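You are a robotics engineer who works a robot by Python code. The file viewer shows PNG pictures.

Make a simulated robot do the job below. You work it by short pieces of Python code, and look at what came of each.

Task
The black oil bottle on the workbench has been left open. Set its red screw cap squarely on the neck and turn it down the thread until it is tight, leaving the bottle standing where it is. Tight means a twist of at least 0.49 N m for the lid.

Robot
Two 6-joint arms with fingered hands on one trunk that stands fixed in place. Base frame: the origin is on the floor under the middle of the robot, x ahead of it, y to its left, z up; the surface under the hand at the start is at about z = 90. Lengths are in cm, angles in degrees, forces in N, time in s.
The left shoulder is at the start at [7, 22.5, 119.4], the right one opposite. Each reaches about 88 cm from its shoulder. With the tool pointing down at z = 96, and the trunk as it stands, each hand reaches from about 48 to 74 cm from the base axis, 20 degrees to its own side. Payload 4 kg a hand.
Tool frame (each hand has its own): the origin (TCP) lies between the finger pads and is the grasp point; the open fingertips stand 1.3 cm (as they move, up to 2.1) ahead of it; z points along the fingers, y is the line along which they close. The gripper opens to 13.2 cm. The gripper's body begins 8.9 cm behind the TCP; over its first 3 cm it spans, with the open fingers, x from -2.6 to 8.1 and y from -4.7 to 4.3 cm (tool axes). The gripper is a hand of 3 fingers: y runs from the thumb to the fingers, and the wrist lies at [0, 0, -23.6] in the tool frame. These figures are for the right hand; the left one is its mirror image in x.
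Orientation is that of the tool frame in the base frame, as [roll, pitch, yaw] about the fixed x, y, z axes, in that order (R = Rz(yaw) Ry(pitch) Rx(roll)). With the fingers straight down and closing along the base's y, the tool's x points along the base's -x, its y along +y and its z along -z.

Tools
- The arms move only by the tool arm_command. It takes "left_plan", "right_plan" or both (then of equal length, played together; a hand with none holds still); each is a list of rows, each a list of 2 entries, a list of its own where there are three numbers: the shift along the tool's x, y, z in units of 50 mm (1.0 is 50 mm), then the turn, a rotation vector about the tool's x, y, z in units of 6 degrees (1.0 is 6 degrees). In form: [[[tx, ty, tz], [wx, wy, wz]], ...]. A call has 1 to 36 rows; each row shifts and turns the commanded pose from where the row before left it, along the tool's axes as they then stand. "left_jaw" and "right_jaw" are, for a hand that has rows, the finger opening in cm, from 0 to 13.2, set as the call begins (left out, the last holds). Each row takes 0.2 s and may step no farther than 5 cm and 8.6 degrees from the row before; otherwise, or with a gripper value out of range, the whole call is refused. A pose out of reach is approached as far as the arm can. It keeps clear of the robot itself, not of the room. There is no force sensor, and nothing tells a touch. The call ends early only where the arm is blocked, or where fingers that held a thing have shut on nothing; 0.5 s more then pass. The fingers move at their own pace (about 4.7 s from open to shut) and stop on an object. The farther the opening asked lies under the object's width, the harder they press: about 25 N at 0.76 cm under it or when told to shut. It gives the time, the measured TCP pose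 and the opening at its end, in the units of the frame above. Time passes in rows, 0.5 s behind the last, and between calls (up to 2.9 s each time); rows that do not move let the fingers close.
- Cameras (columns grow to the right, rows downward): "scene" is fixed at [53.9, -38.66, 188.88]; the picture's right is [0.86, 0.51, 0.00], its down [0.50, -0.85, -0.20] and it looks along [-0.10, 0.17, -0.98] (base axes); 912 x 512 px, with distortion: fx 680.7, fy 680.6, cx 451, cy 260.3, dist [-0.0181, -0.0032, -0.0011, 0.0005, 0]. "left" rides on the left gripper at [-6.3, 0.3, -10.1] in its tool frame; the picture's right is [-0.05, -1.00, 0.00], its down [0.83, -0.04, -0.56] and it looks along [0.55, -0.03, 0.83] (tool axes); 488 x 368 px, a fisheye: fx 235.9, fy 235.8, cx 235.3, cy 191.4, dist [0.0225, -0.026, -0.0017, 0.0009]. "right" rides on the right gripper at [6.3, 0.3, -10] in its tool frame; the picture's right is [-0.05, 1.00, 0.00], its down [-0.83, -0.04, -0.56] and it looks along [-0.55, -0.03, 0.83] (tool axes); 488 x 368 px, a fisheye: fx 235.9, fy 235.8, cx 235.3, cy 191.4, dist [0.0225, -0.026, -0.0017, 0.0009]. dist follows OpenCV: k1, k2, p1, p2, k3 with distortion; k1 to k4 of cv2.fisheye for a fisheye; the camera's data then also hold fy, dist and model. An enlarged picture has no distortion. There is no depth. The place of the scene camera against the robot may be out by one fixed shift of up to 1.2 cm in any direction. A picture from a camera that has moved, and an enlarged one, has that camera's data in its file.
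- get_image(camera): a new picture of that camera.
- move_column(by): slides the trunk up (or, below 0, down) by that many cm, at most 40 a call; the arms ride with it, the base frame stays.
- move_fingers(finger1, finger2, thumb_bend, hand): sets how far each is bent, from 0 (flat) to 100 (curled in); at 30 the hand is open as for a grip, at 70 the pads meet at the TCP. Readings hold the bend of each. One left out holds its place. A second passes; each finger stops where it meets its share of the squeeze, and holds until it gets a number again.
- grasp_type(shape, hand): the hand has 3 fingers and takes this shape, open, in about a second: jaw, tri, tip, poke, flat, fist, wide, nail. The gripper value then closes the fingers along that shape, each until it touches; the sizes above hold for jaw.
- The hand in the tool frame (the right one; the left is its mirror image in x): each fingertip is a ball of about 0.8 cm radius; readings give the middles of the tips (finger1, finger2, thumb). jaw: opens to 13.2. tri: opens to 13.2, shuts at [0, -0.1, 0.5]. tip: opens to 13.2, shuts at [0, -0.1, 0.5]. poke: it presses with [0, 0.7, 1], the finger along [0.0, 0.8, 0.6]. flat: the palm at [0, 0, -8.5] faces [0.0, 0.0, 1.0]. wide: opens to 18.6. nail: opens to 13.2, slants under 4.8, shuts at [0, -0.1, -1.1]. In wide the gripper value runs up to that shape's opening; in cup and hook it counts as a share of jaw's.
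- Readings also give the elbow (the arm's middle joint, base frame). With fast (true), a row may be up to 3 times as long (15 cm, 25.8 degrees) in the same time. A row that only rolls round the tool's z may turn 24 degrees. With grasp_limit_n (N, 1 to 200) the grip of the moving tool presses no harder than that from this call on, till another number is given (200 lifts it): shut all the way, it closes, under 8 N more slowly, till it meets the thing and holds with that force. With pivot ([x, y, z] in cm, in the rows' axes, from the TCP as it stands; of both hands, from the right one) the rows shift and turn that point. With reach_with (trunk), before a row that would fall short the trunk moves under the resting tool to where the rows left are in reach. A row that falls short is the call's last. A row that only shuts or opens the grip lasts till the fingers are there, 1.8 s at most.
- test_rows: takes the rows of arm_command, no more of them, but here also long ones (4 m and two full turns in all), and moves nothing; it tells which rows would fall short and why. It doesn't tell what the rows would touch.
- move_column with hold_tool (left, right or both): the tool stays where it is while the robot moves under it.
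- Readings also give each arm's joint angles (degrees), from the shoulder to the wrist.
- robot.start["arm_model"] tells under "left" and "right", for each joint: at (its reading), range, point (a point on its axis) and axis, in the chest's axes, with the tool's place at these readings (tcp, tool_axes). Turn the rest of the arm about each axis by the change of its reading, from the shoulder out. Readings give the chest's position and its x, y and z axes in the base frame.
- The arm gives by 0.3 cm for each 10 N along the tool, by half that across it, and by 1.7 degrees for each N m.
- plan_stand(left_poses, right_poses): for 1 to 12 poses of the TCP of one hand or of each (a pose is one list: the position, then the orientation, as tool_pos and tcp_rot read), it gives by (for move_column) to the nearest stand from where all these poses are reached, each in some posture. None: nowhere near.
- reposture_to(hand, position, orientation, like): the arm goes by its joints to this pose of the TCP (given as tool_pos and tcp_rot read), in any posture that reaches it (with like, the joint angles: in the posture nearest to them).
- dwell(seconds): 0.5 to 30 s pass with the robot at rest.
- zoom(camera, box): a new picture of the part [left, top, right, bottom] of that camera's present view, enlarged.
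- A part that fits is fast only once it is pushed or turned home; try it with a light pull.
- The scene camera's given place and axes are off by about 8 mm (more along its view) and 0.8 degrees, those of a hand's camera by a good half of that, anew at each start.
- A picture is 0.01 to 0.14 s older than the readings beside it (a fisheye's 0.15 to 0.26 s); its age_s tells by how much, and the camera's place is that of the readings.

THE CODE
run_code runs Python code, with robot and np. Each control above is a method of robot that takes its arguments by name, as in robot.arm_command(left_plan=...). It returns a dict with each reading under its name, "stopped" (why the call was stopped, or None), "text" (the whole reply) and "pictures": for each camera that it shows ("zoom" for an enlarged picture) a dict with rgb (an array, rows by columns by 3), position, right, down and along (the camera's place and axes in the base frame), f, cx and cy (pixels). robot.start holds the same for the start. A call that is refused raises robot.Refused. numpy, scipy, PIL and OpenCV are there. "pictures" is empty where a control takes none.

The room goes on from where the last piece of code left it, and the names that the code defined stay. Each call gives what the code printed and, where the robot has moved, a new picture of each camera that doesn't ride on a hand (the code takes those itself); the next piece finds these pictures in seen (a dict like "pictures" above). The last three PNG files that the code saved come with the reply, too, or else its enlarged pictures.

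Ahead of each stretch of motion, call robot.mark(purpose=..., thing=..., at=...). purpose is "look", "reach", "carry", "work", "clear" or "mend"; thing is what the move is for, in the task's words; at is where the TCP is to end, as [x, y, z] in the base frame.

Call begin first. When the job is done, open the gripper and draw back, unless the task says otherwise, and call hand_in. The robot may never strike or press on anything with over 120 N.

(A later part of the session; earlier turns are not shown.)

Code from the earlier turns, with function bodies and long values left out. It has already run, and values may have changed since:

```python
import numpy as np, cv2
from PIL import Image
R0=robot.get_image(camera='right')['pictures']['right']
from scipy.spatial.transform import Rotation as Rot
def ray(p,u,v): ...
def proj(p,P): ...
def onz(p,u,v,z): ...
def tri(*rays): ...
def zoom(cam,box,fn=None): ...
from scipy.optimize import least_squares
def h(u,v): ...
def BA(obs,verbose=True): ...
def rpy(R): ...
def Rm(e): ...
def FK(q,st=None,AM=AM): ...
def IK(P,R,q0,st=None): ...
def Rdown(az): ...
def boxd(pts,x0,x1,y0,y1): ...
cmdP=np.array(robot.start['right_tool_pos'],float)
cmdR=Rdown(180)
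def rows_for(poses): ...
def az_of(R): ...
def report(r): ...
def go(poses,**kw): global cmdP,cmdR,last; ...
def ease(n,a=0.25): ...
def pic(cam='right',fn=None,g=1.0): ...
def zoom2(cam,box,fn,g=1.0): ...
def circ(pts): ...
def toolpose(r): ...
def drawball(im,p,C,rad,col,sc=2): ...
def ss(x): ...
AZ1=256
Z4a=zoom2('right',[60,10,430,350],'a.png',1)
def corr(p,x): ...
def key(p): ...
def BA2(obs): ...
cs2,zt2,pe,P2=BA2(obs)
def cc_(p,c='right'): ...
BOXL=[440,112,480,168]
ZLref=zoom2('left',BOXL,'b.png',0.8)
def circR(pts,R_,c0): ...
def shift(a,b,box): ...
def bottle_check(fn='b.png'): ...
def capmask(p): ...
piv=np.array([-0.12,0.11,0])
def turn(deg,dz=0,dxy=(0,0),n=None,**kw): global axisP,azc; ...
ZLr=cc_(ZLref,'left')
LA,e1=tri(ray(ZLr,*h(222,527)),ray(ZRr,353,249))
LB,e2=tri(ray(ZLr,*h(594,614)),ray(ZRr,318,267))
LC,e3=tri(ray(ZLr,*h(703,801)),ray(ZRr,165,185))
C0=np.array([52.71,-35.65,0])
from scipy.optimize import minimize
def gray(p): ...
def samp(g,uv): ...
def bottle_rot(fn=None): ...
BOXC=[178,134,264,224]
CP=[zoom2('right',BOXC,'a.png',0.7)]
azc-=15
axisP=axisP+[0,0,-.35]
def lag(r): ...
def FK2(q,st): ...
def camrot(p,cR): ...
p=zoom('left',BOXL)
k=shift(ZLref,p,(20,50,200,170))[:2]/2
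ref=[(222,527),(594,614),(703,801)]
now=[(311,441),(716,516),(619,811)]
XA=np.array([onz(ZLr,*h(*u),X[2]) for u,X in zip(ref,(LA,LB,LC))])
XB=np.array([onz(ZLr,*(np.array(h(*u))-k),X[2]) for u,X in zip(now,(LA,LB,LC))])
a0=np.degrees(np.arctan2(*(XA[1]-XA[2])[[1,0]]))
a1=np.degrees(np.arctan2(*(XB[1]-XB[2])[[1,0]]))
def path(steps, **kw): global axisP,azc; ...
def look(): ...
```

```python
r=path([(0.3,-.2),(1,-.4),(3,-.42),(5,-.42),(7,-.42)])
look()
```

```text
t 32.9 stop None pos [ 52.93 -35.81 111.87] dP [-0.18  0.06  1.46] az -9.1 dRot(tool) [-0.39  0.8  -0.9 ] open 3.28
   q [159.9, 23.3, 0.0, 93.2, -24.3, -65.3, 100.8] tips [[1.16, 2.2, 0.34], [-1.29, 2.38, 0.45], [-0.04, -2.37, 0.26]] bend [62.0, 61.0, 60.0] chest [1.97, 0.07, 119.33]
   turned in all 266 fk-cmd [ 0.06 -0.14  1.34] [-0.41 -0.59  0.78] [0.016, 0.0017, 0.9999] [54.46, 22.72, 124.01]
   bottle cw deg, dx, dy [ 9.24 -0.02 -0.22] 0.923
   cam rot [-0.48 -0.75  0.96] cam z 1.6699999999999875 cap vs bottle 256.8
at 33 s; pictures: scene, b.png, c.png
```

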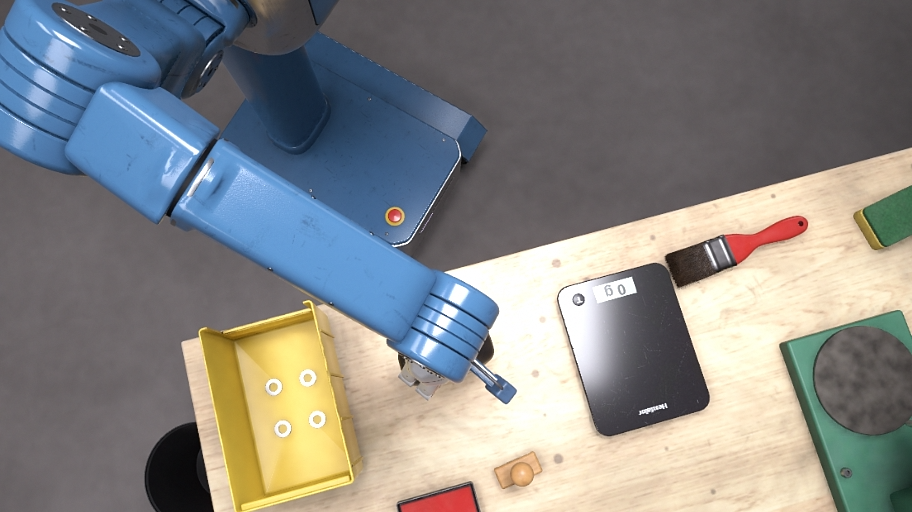

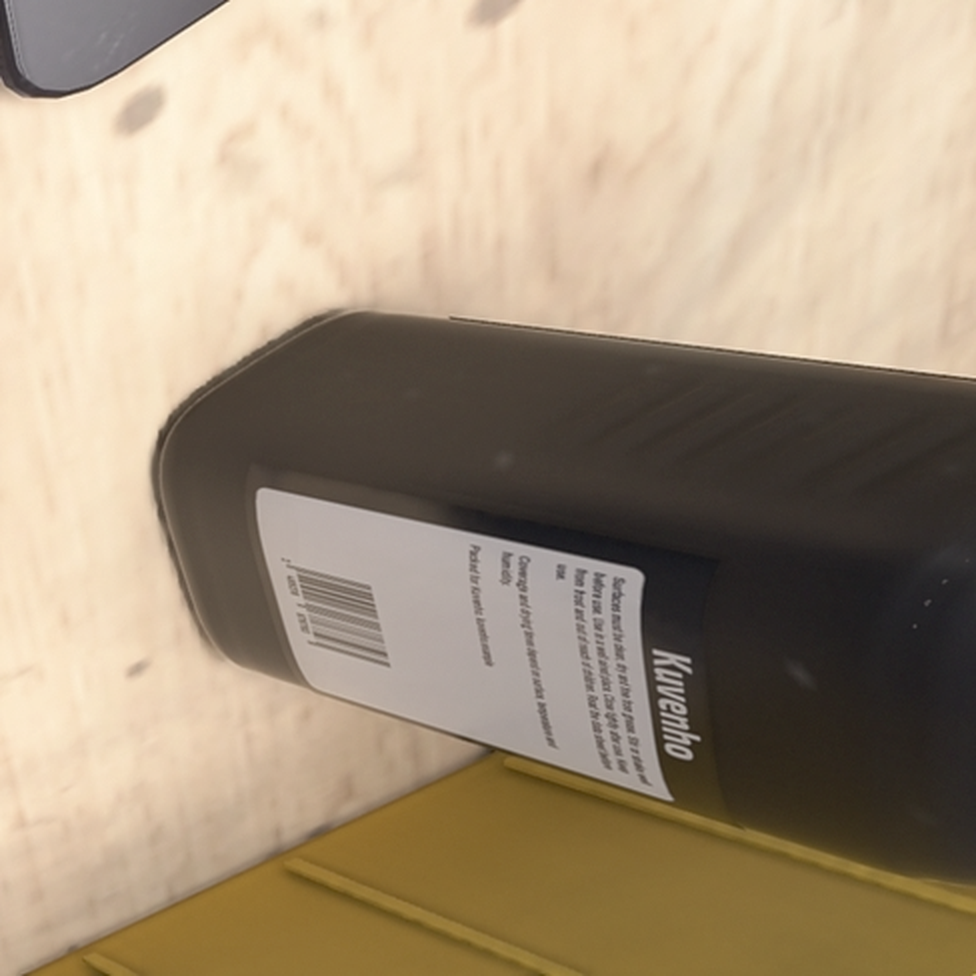

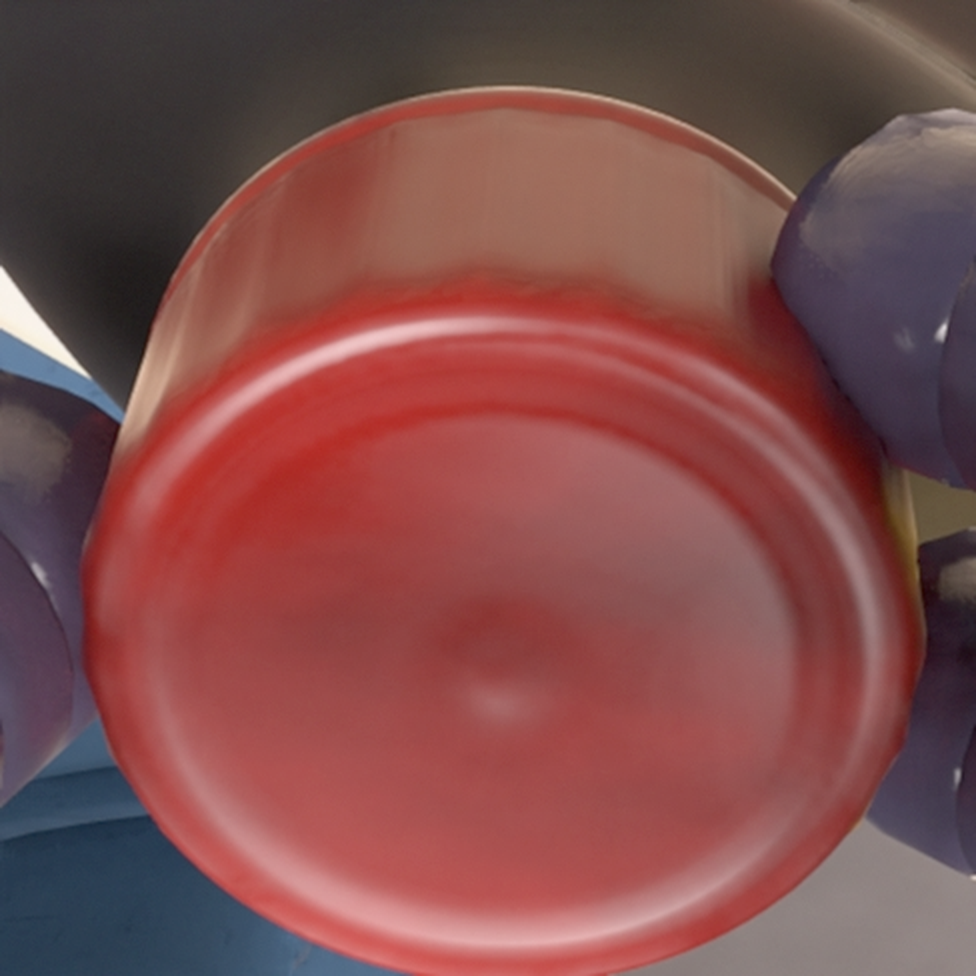

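```python
tilt=np.zeros(3)
def path(steps,dtilt=(0,0),**kw):
    global azc,axisP,tilt
    ps=[];dt_=np.array([*dtilt,0.])
    for dg,dz in steps:
        u=min(1,dz/steps[-1][1]) if steps[-1][1] else 1
        R=Rot.from_rotvec(np.radians(tilt+dt_*u)).as_matrix()@Rdown(azc-dg);ps.append((axisP+[0,0,dz]-R@piv,R))
    r=go(ps,**kw);azc-=steps[-1][0];axisP=axisP+[0,0,steps[-1][1]];tilt=tilt+dt_
    p_,R_=FK2(r['right_joint angles'],r)
    print('   turned in all',AZ1-azc,'fk-cmd',p_-cmdP,np.degrees(Rot.from_matrix(R_@cmdR.T).as_rotvec()),r['chest axes'][2],r['left_tool_pos'],r['right_tcp_rot'])
    return r
BOXC=[176,134,268,226]
r=path([(0,-.2),(0.2,-.4),(0.8,-.55),(2.5,-.58),(4.3,-.58),(6,-.58)],dtilt=(0.4,0.6))
look()
```

```text
t 34.3 stop None pos [ 52.91 -35.93 111.88] dP [-0.21 -0.05  2.05] az -15.0 dRot(tool) [-0.02  0.98 -1.  ] open 3.46
   q [159.4, 23.8, 0.0, 92.5, -23.9, -65.7, 106.0] tips [[1.16, 2.2, 0.34], [-1.29, 2.38, 0.45], [-0.04, -2.37, 0.26]] bend [62.0, 61.0, 60.0] chest [1.86, 0.23, 119.26]
   turned in all 272 fk-cmd [ 0.15 -0.25  1.77] [-0.09 -0.93  0.97] [0.0153, 0.0023, 0.9999] [54.27, 22.8, 124.09] [-179.8, -0.3, -15.0]
   bottle cw deg, dx, dy [12.69 -0.06 -0.26] 0.902
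   cam rot [-0.27 -1.11  1.03] cam z 2.1010181630553575 cap vs bottle 259.3
at 34 s; pictures: scene, b.png, c.png
```

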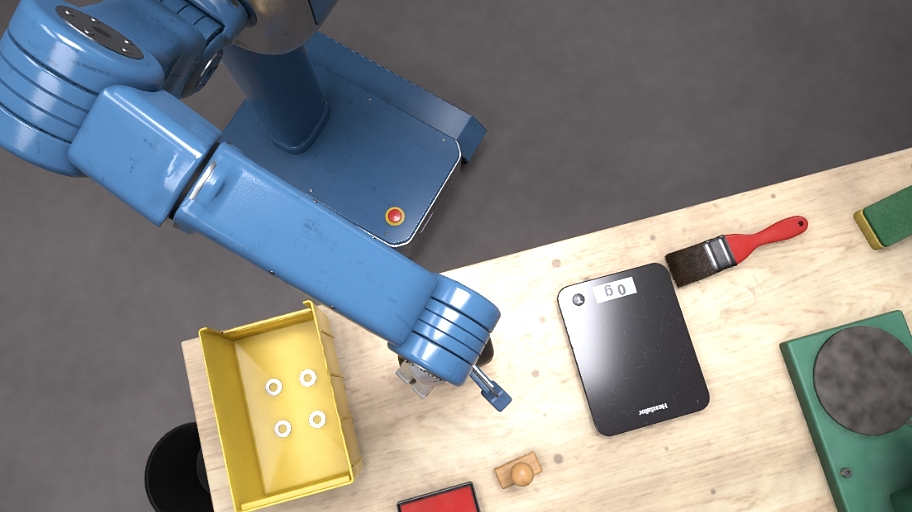

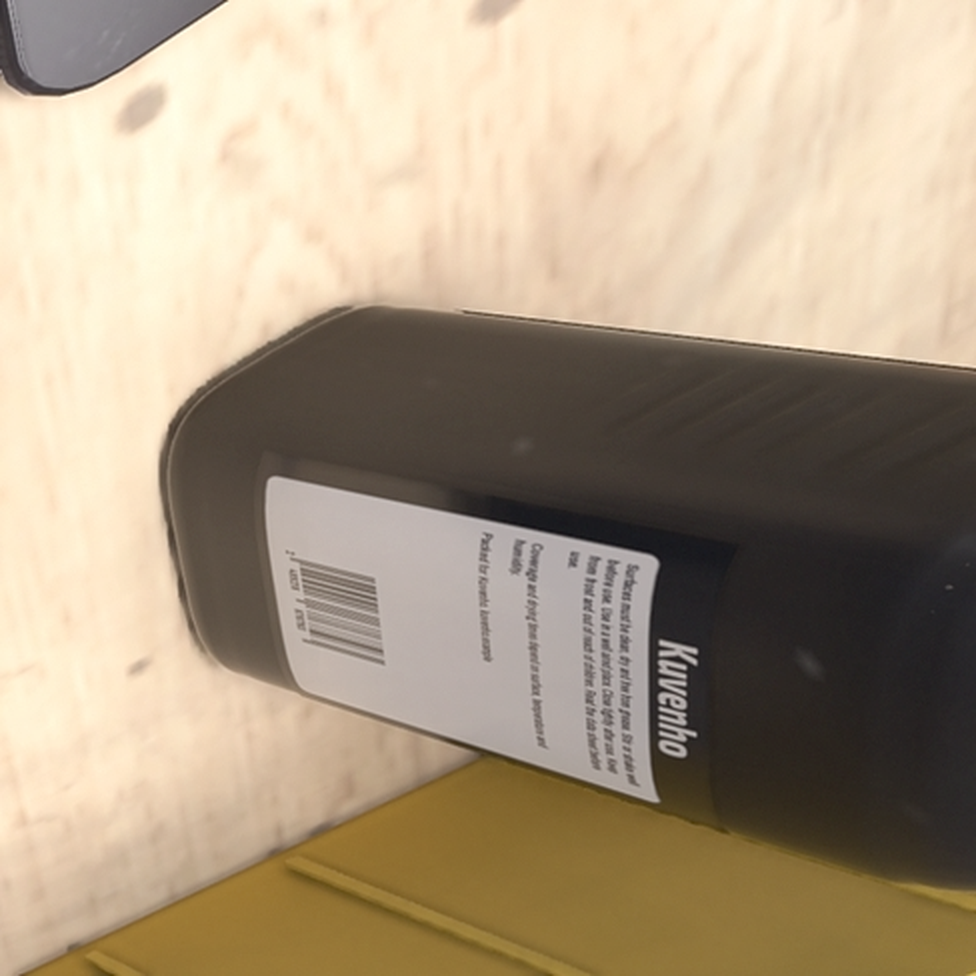

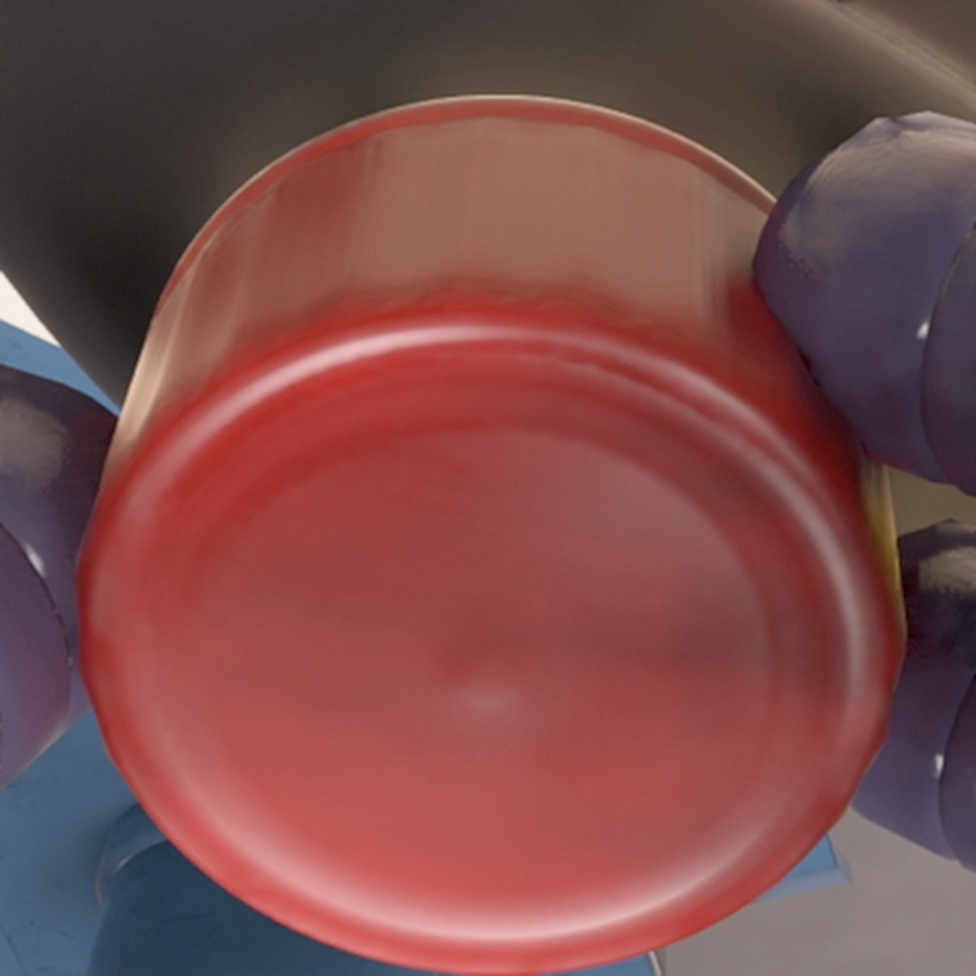

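```python
# unwrap the cap's side in the tool frame for each close-up
def toolcam(p):
    q=dict(p);B0=np.array([[-0.0532,0.9985,-0.0006],[0,0,0],[-0.5542,-0.0291,0.8319]]);B0[1]=np.cross(B0[2],B0[0])
    q['position']=np.array([6.3,.3,-10.]);q['right'],q['down'],q['along']=B0
    return corr(q,cs2['right'])
strips=[]
for i,p in enumerate(CP):
    q=toolcam(p)
    a=np.radians(np.linspace(-60,45,900));zz=np.linspace(2.3,0.9,130)
    AA,ZZ=np.meshgrid(a,zz);X=np.stack([-.2+1.97*np.cos(AA),.1+1.97*np.sin(AA),ZZ],-1).reshape(-1,3)
    uv=proj(q,X).reshape(130,900,2).astype(np.float32)
    s_=cv2.remap(p['rgb'],uv[...,0],uv[...,1],cv2.INTER_CUBIC)
    g=s_[...,1].astype(float);g=np.clip((g-15)/(np.percentile(g[60:],97)-15),0,1)*255
    strips.append(g.astype(np.uint8))
im=np.concatenate(strips,0);im=np.stack([im]*3,-1)
for d in range(-60,46,15): x=int((d+60)/105*899);im[::4,x]=(255,255,0)
Image.fromarray(im).save('a.png')
```

```text
at 34 s; pictures: a.png
```

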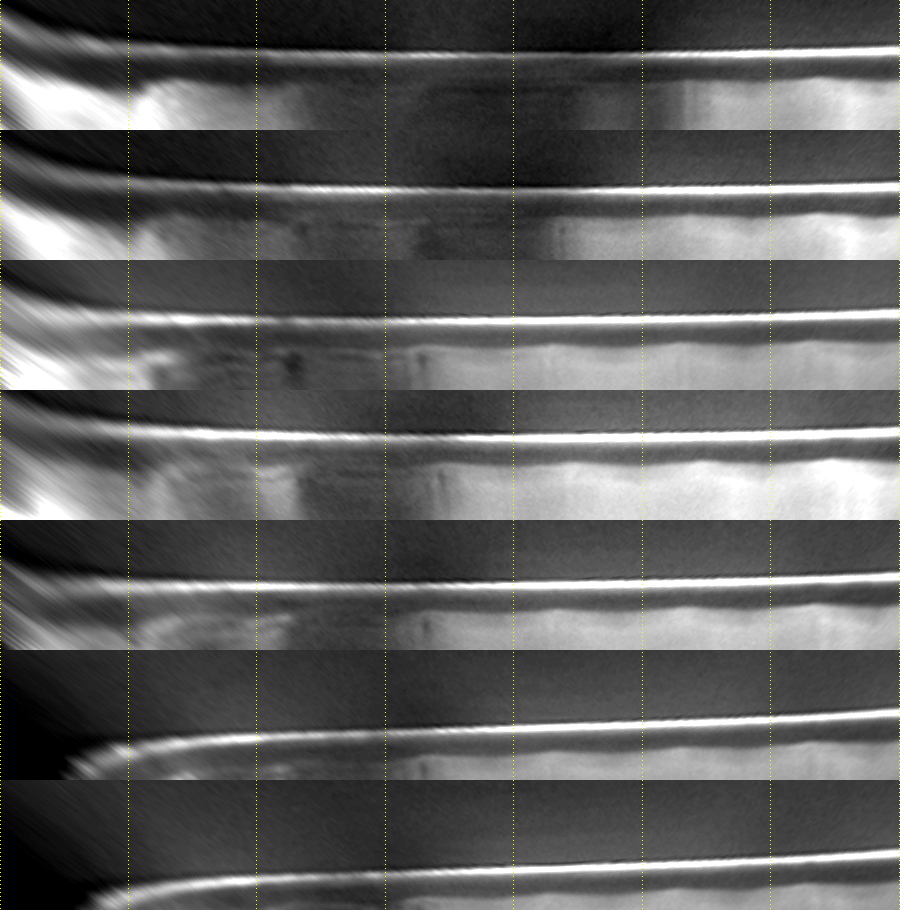

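```python
def rectify(pc,z,x0=44,y1=-20,s=40,n=(880,920)):
    xs=x0+np.arange(n[0])/s;ys=y1-np.arange(n[1])/s
    X,Y=np.meshgrid(xs,ys);Pp=np.stack([X,Y,z+0*X],-1).reshape(-1,3)-pc['position']
    c=np.stack([Pp@pc['right'],Pp@pc['down'],Pp@pc['along']],1)
    u=(pc['cx']+pc['f']*c[:,0]/c[:,2]).reshape(X.shape).astype(np.float32);v=(pc['cy']+pc['f']*c[:,1]/c[:,2]).reshape(X.shape).astype(np.float32)
    return cv2.remap(pc['rgb'],u,v,cv2.INTER_CUBIC)
def leftpose(p):
    # refine the left camera's pose against the reference picture by fixed things in the view
    pc=cc_(p,'left');feats=[((100,90,170,150),89.93),((110,660,155,695),89.93),((10,60,90,115),91.9),((190,140,280,210),89.93),((20,720,140,800),89.93),((290,822,330,845),89.93),((700,130,860,260),89.93)]
    Xs=[];Us=[]
    for bx,z in feats:
        s_=shift(ZLref,p,bx);c=np.array([(bx[0]+bx[2])/4,(bx[1]+bx[3])/4])
        if s_[2]>.8 and np.abs(s_[:2]).max()<30: Xs.append(onz(ZLr,*c,z));Us.append(c+s_[:2]/2)
    Xs=np.array(Xs);Us=np.array(Us)
    so=least_squares(lambda x:np.r_[(proj(corr(pc,x),Xs)-Us).ravel()/.2,x/np.array([.07,.07,.07,.1,.1,.1])],np.zeros(6))
    print('   pose fix',len(Xs),so.x,so.cost);return corr(pc,so.x)
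def base_outline(pc):
    g=cv2.cvtColor(pc['rgb'],cv2.COLOR_RGB2GRAY).astype(float);pts=[]
    for a in np.arange(30,215,3.):
        rr=np.arange(8.5,1.5,-.01);X=np.stack([C0[0]+rr*np.cos(np.radians(a)),C0[1]+rr*np.sin(np.radians(a)),90.2+0*rr],1)
        v=samp(g,proj(pc,X));i=np.argmax(v<0.6*np.median(v[:80]));pts.append([a,*X[i,:2]])
    return np.array(pts)
pn=leftpose(zoom('left',BOXL))
o0=base_outline(ZLr);o1=base_outline(pn)
from scipy.spatial import cKDTree
ref_=o0[(o0[:,0]>=42)&(o0[:,0]<=190),1:];dense=np.concatenate([np.linspace(ref_[i],ref_[i+1],40) for i in range(len(ref_)-1)]);tree=cKDTree(dense)
def fitbase(o1,t0):
    cur=o1[(o1[:,0]>=50-t0)&(o1[:,0]<=183-t0),1:]
    def f(x):
        R=Rot.from_euler('z',x[0],degrees=True).as_matrix()[:2,:2];return tree.query((cur-C0[:2]-x[1:])@R.T+C0[:2])[0]
    so=minimize(lambda x:(f(x)**2).mean(),[t0,0,0],method='Nelder-Mead',options=dict(initial_simplex=np.array([[t0,0,0],[t0+1,0,0],[t0,.1,0],[t0,0,.1]]),xatol=1e-3,fatol=1e-7));return so.x,so.fun**.5
print('base',fitbase(o1,13))
now=[(268,475),(657,554),(660,803)]
XB=np.array([onz(pn,*h(*u),X[2]) for u,X in zip(now,(LA,LB,LC))]);a1=np.degrees(np.arctan2(*(XB[1]-XB[2])[[1,0]]))
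print(a0-a1,XB-(C0+Rot.from_euler('z',a1-a0,degrees=True).apply(XA-C0)))
Image.fromarray(np.concatenate([rectify(ZLr,90.1),rectify(pn,90.1)],1)).save('a.png')
pc=cc_(CP[-1]);print('cap bottom',[circ([onz(pc,*h(*u),z_) for u in [(163,300),(215,213),(330,129),(490,94),(650,121),(770,192)]]) for z_ in (110.0,110.3)])
```

```text
pose fix 7 [-0.17  0.06 -0.01 -0.04  0.08 -0.04] 8.480899819833517
base (array([13.38, -0.11, -0.13]), np.float64(0.02161637200417587))
12.998779771824616 [[-0.13 -0.06  0.  ]
 [-0.05 -0.09  0.  ]
 [-0.11 -0.15  0.  ]]
cap bottom [(array([ 52.21, -35.59]), np.float64(2.0853347489961913), np.float64(0.004453215947501819)), (array([ 52.37, -35.66]), np.float64(2.0328947241242132), np.float64(0.004341230687029846))]
at 34 s; pictures: a.png
```

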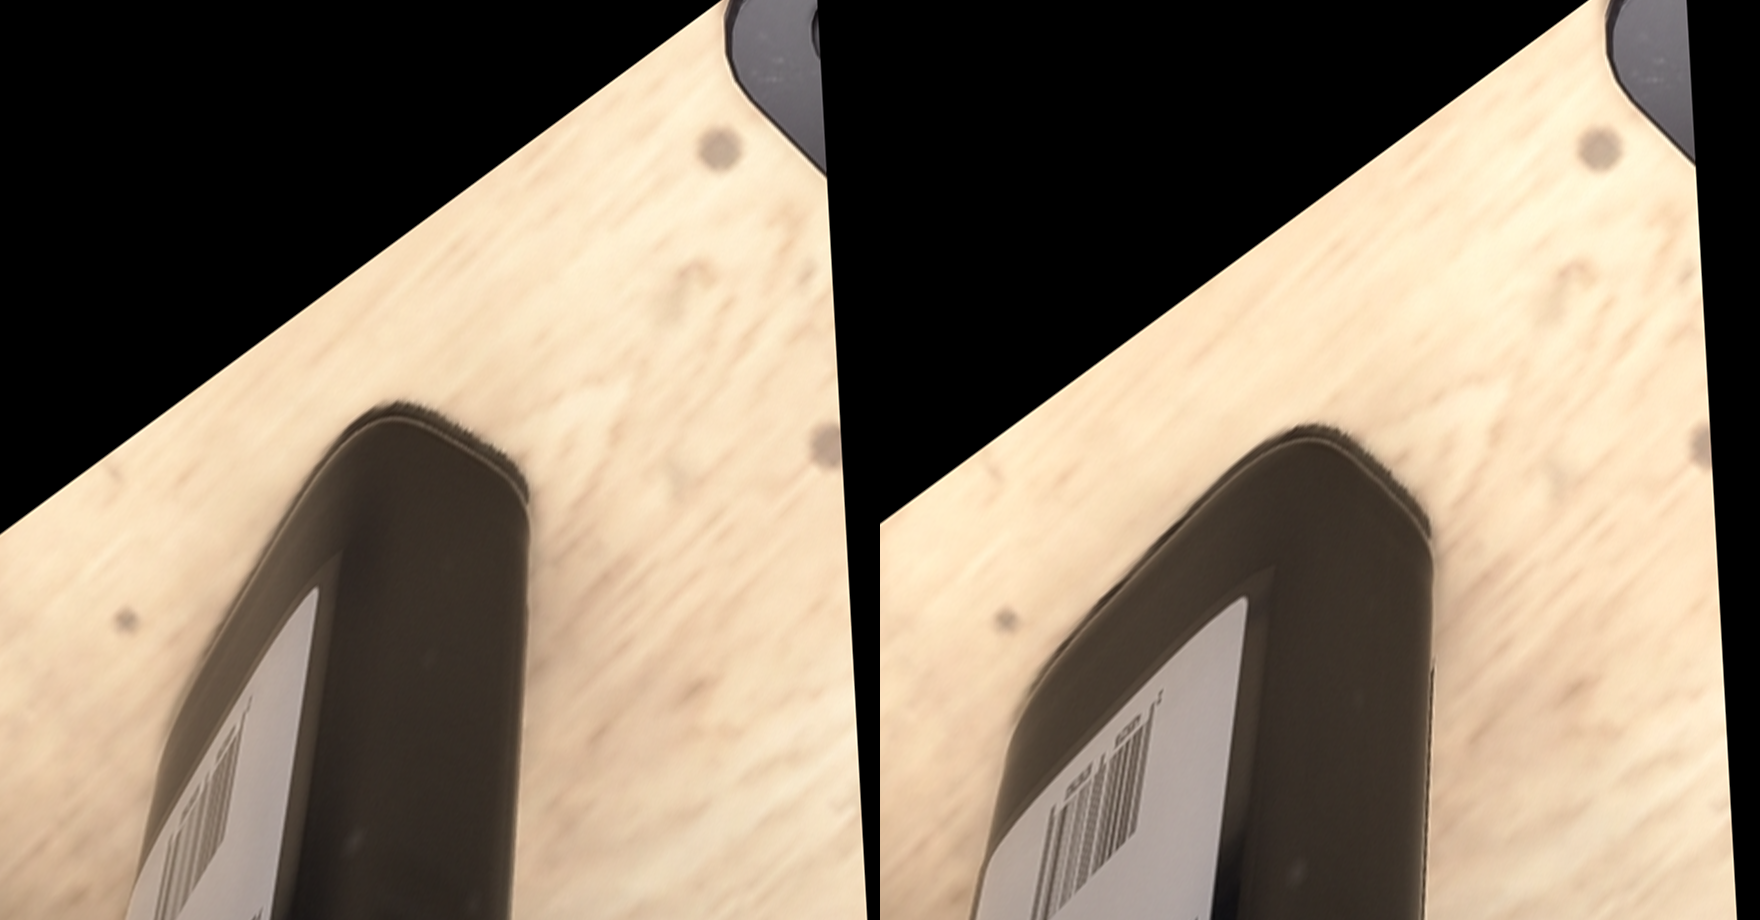

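```python
r=path([(0,-.2),(0.3,-.38),(1.5,-.42),(4,-.42),(6.5,-.42),(8.5,-.42)],dtilt=(0.1,0.2))
look()
```

```text
t 35.9 stop None pos [ 52.9  -35.91 111.22] dP [-0.23 -0.    1.81] az -24.0 dRot(tool) [-0.03  0.93 -0.5 ] open 3.55
   q [158.6, 23.6, 0.0, 92.4, -23.8, -65.5, 114.9] tips [[1.24, 2.16, 0.34], [-1.29, 2.38, 0.45], [0.04, -2.36, 0.35]] bend [63.0, 61.0, 60.0] chest [1.84, 0.21, 119.41]
   turned in all 280.5 fk-cmd [ 0.19 -0.19  1.66] [-0.3  -0.62  0.56] [0.0153, 0.0017, 0.9999] [54.36, 22.75, 124.04] [-179.9, 0.0, -24.0]
   bottle cw deg, dx, dy [17.6  -0.15 -0.3 ] 0.895
   cam rot [-0.25 -0.75  0.72] cam z 2.0117222656526224 cap vs bottle 262.9
at 36 s; pictures: scene, b.png, c.png
```

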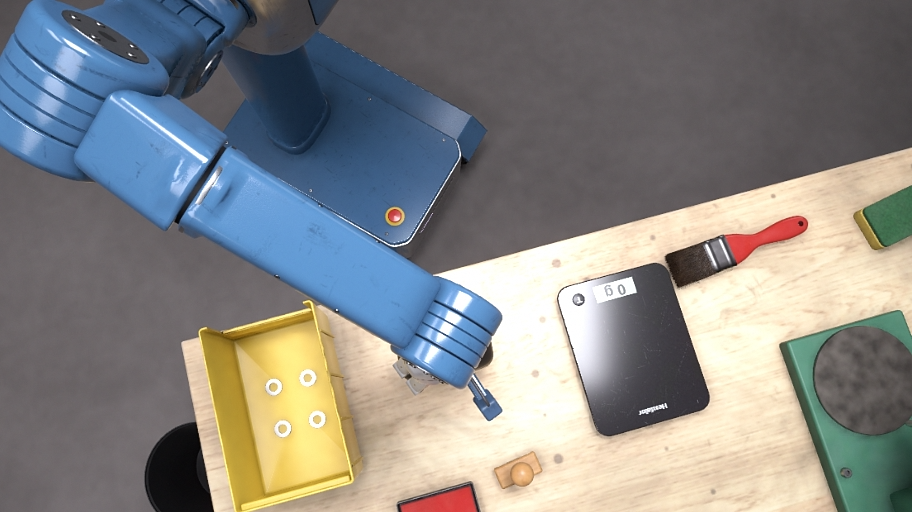

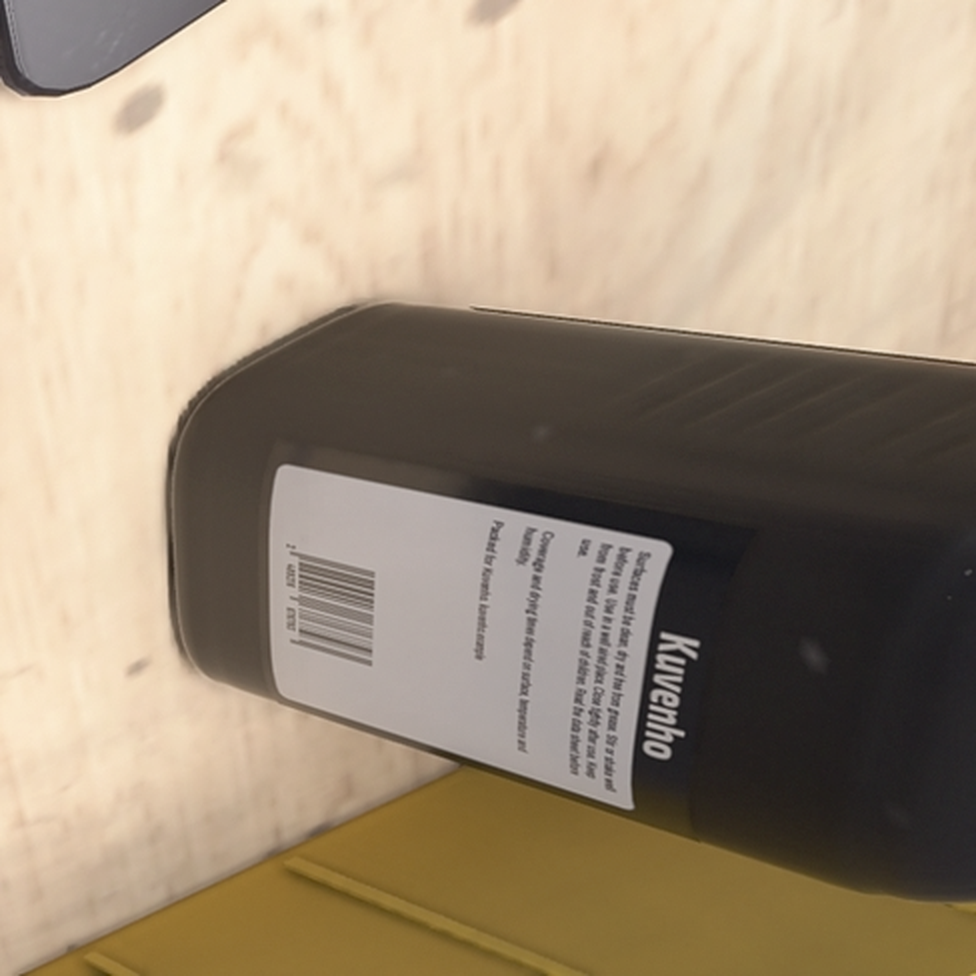

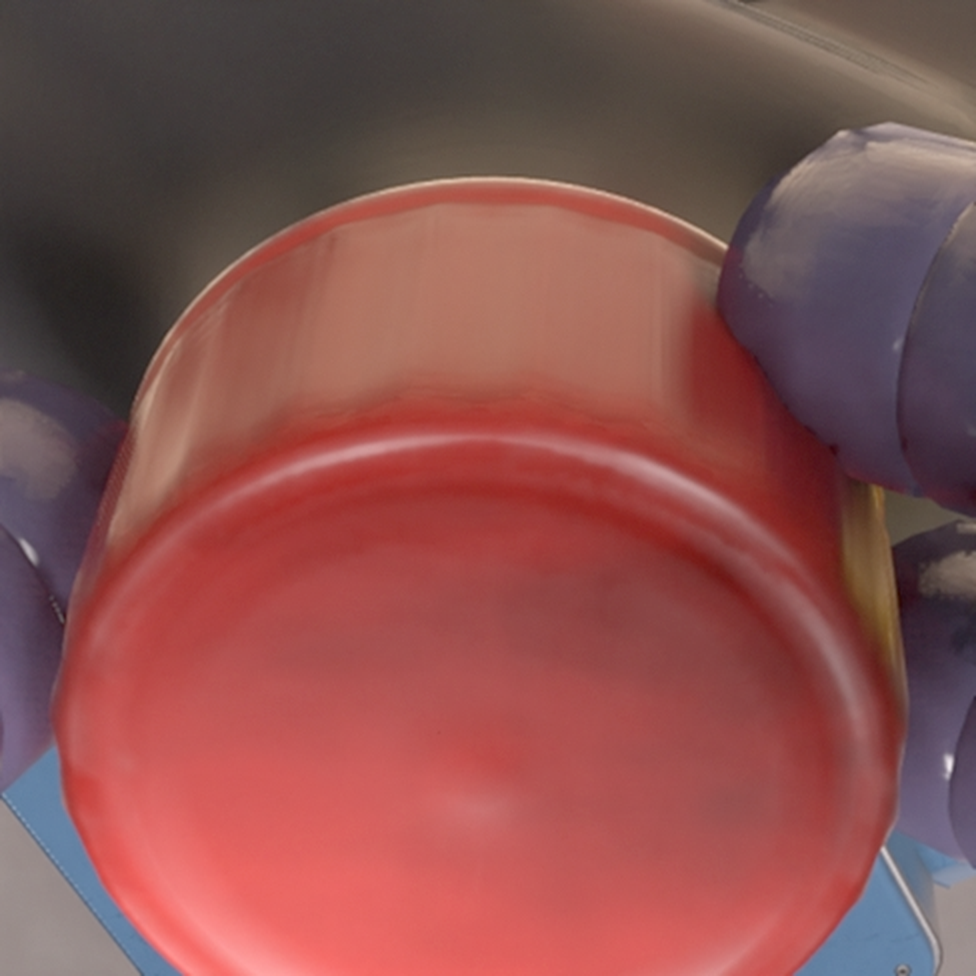

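```python
def onx(q,u,v,x):
    o,d=ray(q,u,v);return o+d*(x-o[0])/d[0]
q=toolcam(R0)
print('thumb inner, open',[onx(q,*h(*u),0)[1:] for u in [(216,372),(206,440),(206,530),(230,620),(246,690),(264,730)]])
print('finger2 inner, open',[onx(q,*h(*u),-1.2)[1:] for u in [(673,385),(683,470),(665,545),(640,620),(621,668),(590,720)]])
q=toolcam(Z4a)
print('palm edge',[onx(q,*h(*u),2.5)[1:] for u in [(150,886),(250,890),(350,882),(450,897),(550,920)]])
ZP=zoom2('right',[100,290,330,368],'a.png',0.6)
ZPL=zoom2('left',[120,290,380,368],'b.png',0.6)
# also: the left hand's best reach toward the bottle
for x_ in (58,62,66):
    for y in (-24,-25,-26):
        zt_=np.array([0,-1.,0.01]);zt_/=np.linalg.norm(zt_);yt=np.array([1.,0,0]);R=np.stack([np.cross(yt,zt_),yt,zt_],1)
        print(x_,y,robot.plan_stand(left_poses=[[x_,y,104]+[float(v) for v in rpy(R)]])['text'])
```

```text
thumb inner, open [array([-6.62,  0.56]), array([-5.35, -2.55]), array([-4.08, -5.2 ]), array([-2.87, -7.  ]), array([-2.26, -8.12]), array([-1.85, -8.68])]
finger2 inner, open [array([6.57, 0.59]), array([ 5.6 , -2.82]), array([ 4.54, -4.82]), array([ 3.66, -6.37]), array([ 3.17, -7.22]), array([ 2.56, -8.05])]
palm edge [array([-1.12, -9.2 ]), array([-0.12, -9.24]), array([ 0.83, -9.2 ]), array([ 1.75, -9.3 ]), array([ 2.56, -9.45])]
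58 -24 by: None
58 -25 by: None
58 -26 by: None
62 -24 by: None
62 -25 by: None
62 -26 by: None
66 -24 by: None
66 -25 by: None
66 -26 by: None
at 36 s; pictures: scene, a.png, b.png
```

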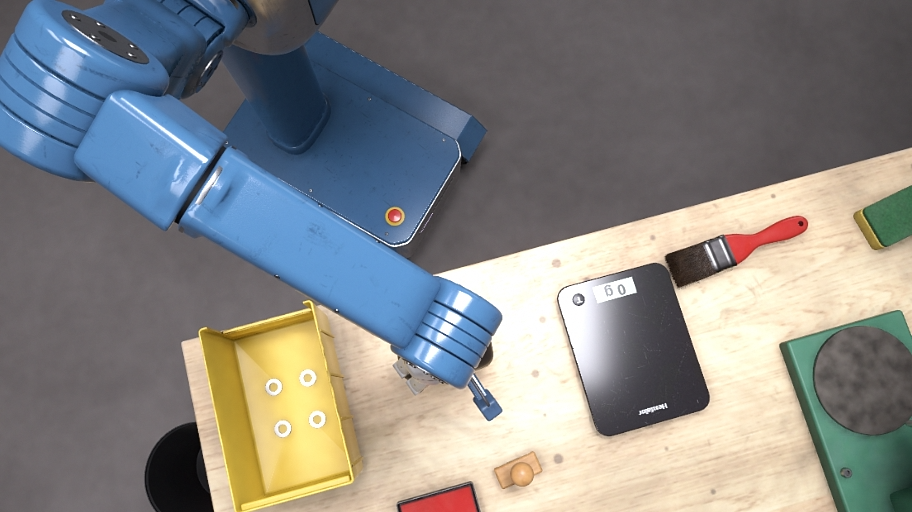

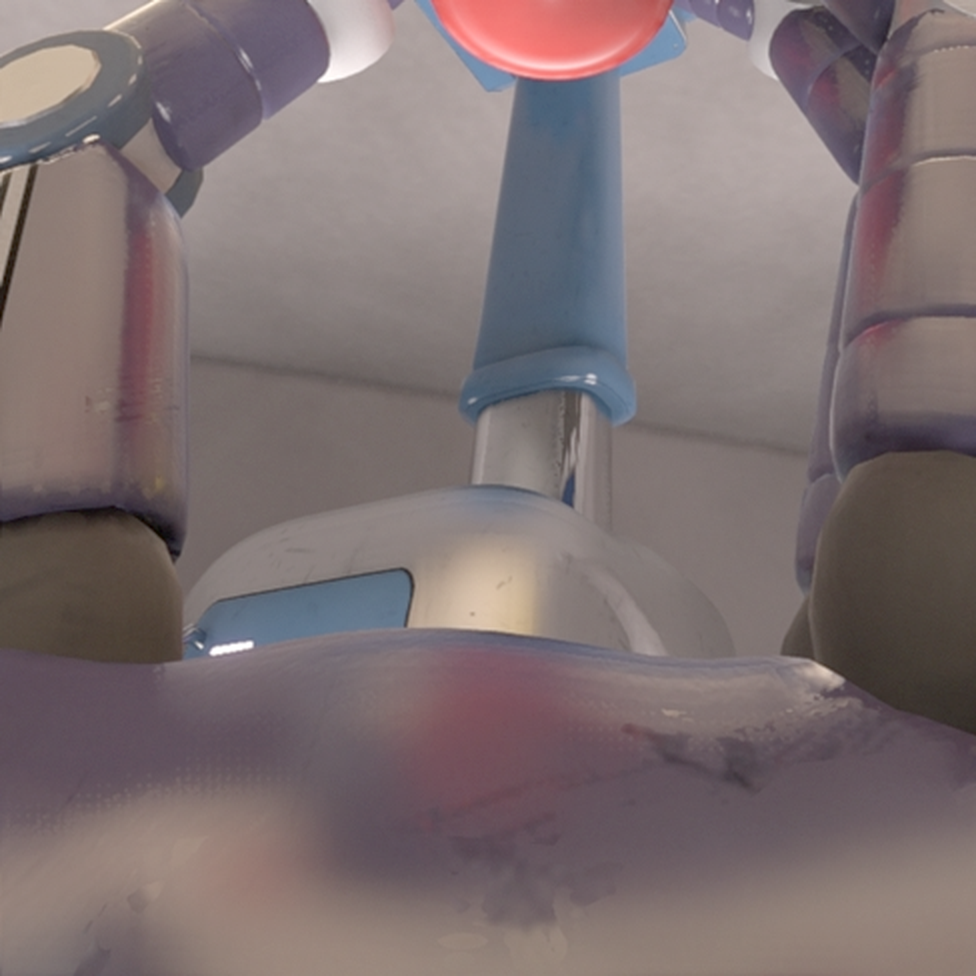

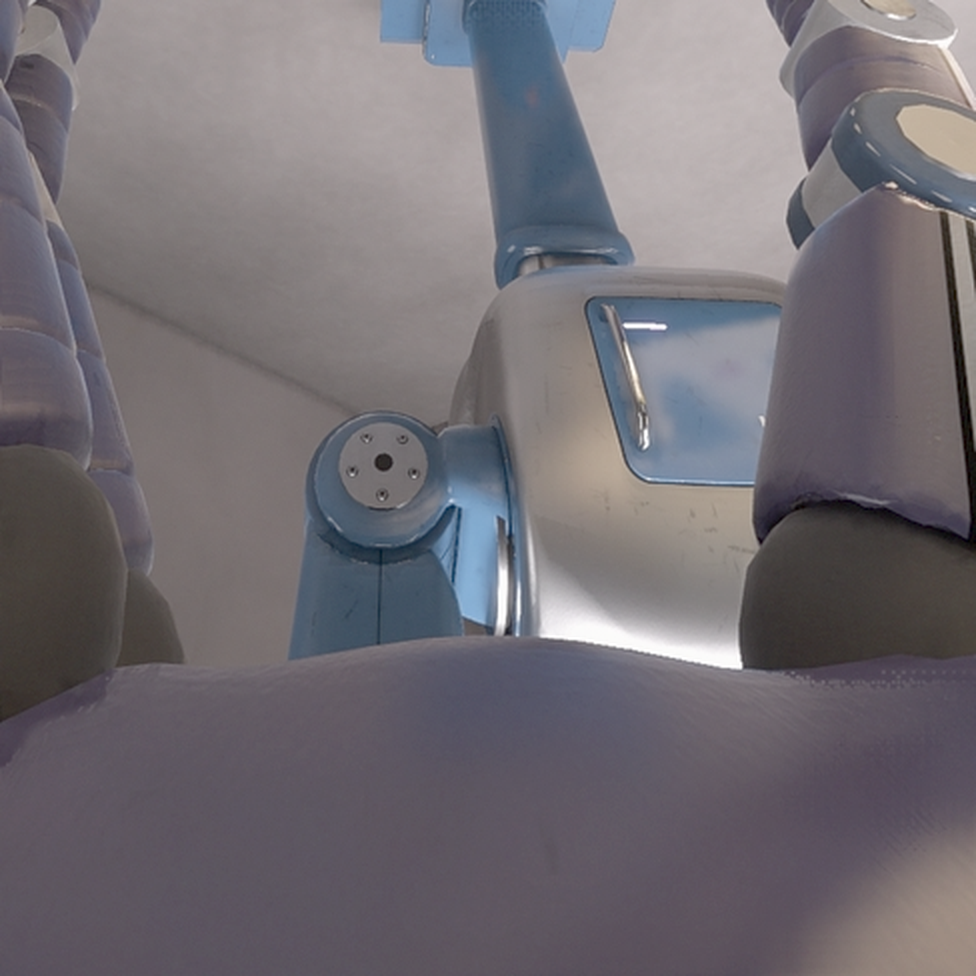

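```python
robot.mark(purpose='mend',thing='black oil bottle',at=[52.9,-35.9,111.5])
r=path([(-0.2,.5),(-0.8,1.2),(-1.8,1.8),(-3.5,2.1),(-8,2.12),(-15,2.12),(-22,2.12),(-28,2.12),(-31,2.12)],dtilt=tuple(-tilt[:2]))
b=look()
```

```text
t 38.0 stop None pos [ 52.77 -35.76 111.64] dP [-0.31  0.07  0.11] az 6.5 dRot(tool) [ 0.  -0.3 -0. ] open 3.2
   q [159.7, 23.2, 0.0, 93.2, -23.7, -66.0, 84.8] tips [[1.15, 2.09, 0.36], [-1.19, 2.43, 0.44], [0.01, -2.43, 0.29]] bend [63.0, 60.0, 60.0] chest [2.29, -0.08, 119.37]
   turned in all 249.5 fk-cmd [-0.22  0.06  0.09] [0.03 0.32 0.07] [0.0194, -0.0004, 0.9998] [54.84, 22.52, 123.97] [-180.0, 0.3, 6.5]
   bottle cw deg, dx, dy [-6.51 -0.18  0.04] 0.933
   cam rot [0.12 0.27 0.08] cam z 0.11999999999999034 cap vs bottle 256.0
at 38 s; pictures: scene, b.png, c.png
```

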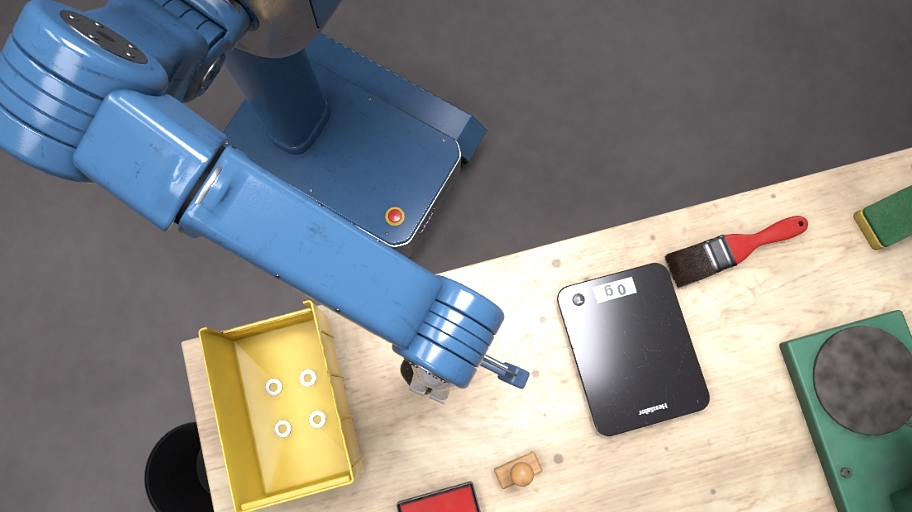

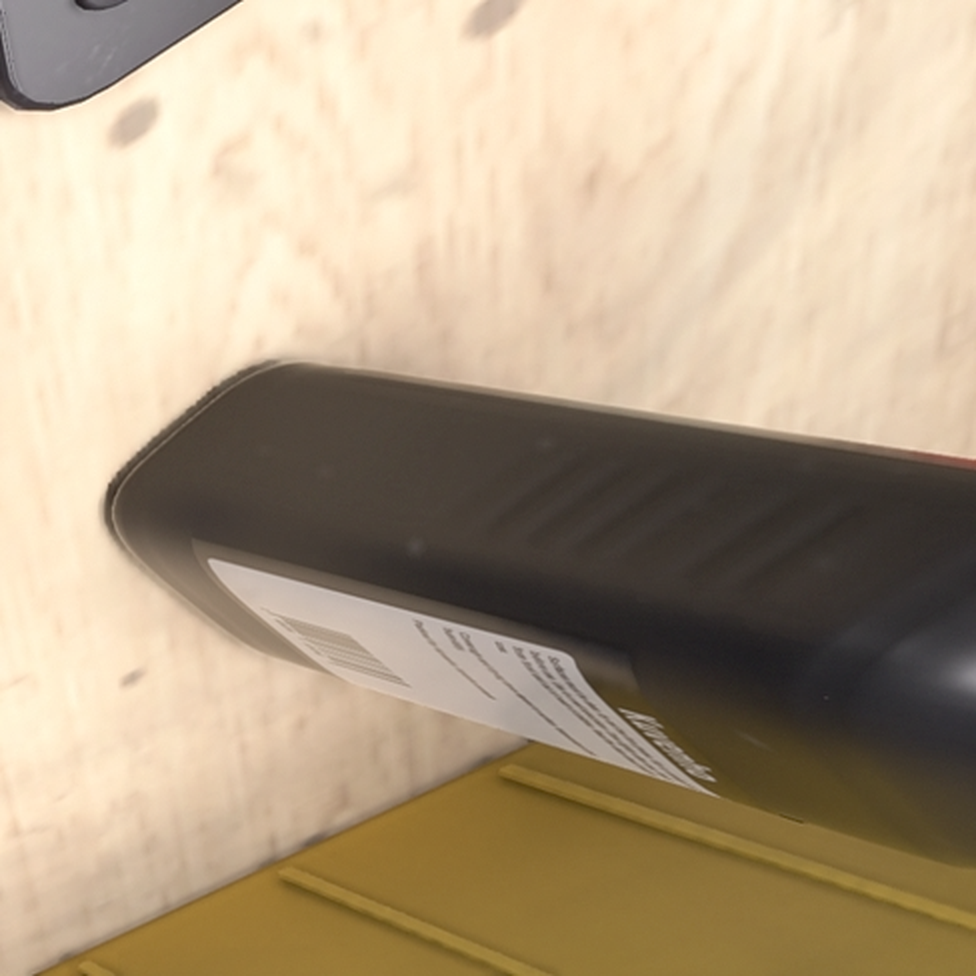

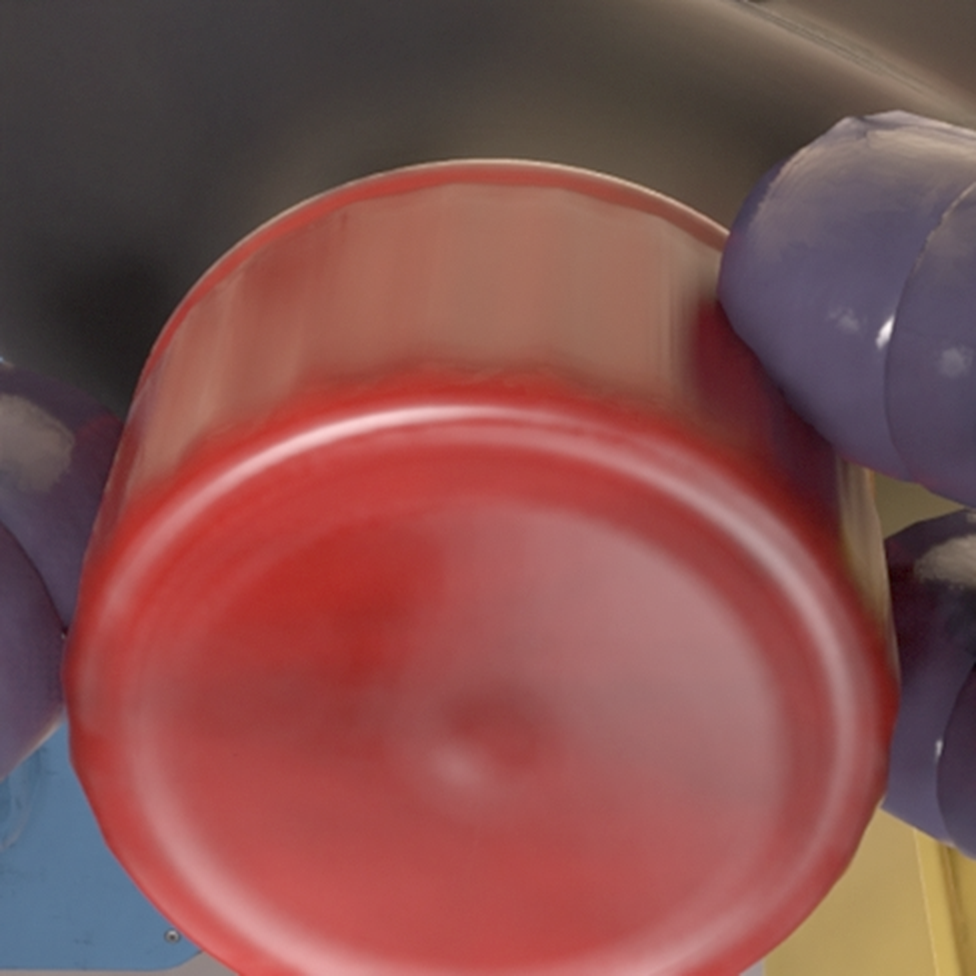

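```python
print(axisP,azc)
piv2=np.array([-0.12,0.33,0]);AZ2=71.
ax2=axisP+np.array([-0.25,0,0]);ax2[2]=106.0
A=cmdP.copy();B=ax2-Rdown(AZ2)@piv2
n=20;poses=[]
for i in range(n):
    t=i+1
    ur=ss((t-2)/12);ud=ss((t-7)/13);ul=ss((t-3)/10)
    poses.append((A+(B-A)*np.array([ul,ul,ud]),Rdown(azc+(AZ2-azc)*ur)))
rw=rows_for(poses);print(max(np.linalg.norm(r[1]) for r in rw)*6)
robot.mark(purpose='reach',thing='red screw cap',at=[float(B[0]),float(B[1]),103.8])
r=go(poses,right_jaw=13.2)
piv=piv2;azc=AZ2;axisP=ax2
bottle_rot()
R20=pic('right','r.png',0.7)
Z20=zoom2('right',[90,200,340,368],'c.png',0.6)
ZL20=zoom2('left',[470,125,488,235],'b.png',0.8)
```

```text
[ 52.97 -35.96 111.53] 6.5
7.987847222222234
t 43.5 stop None pos [ 52.31 -35.66 106.1 ] dP [-0.14  0.08  0.1 ] az 71.0 dRot(tool) [ 0.  -0.1 -0. ] open 13.19
   q [156.7, 25.7, 0.0, 98.8, -27.8, -57.8, 23.4] tips [[1.19, 7.34, 0.47], [-1.22, 7.41, 0.47], [0.02, -7.57, 0.58]] bend [30.0, 30.0, 28.0] chest [2.26, -0.05, 119.37]
   bottle cw deg, dx, dy [-9.51 -0.15  0.31] 0.874
at 44 s; pictures: scene, r.png, c.png, b.png
```

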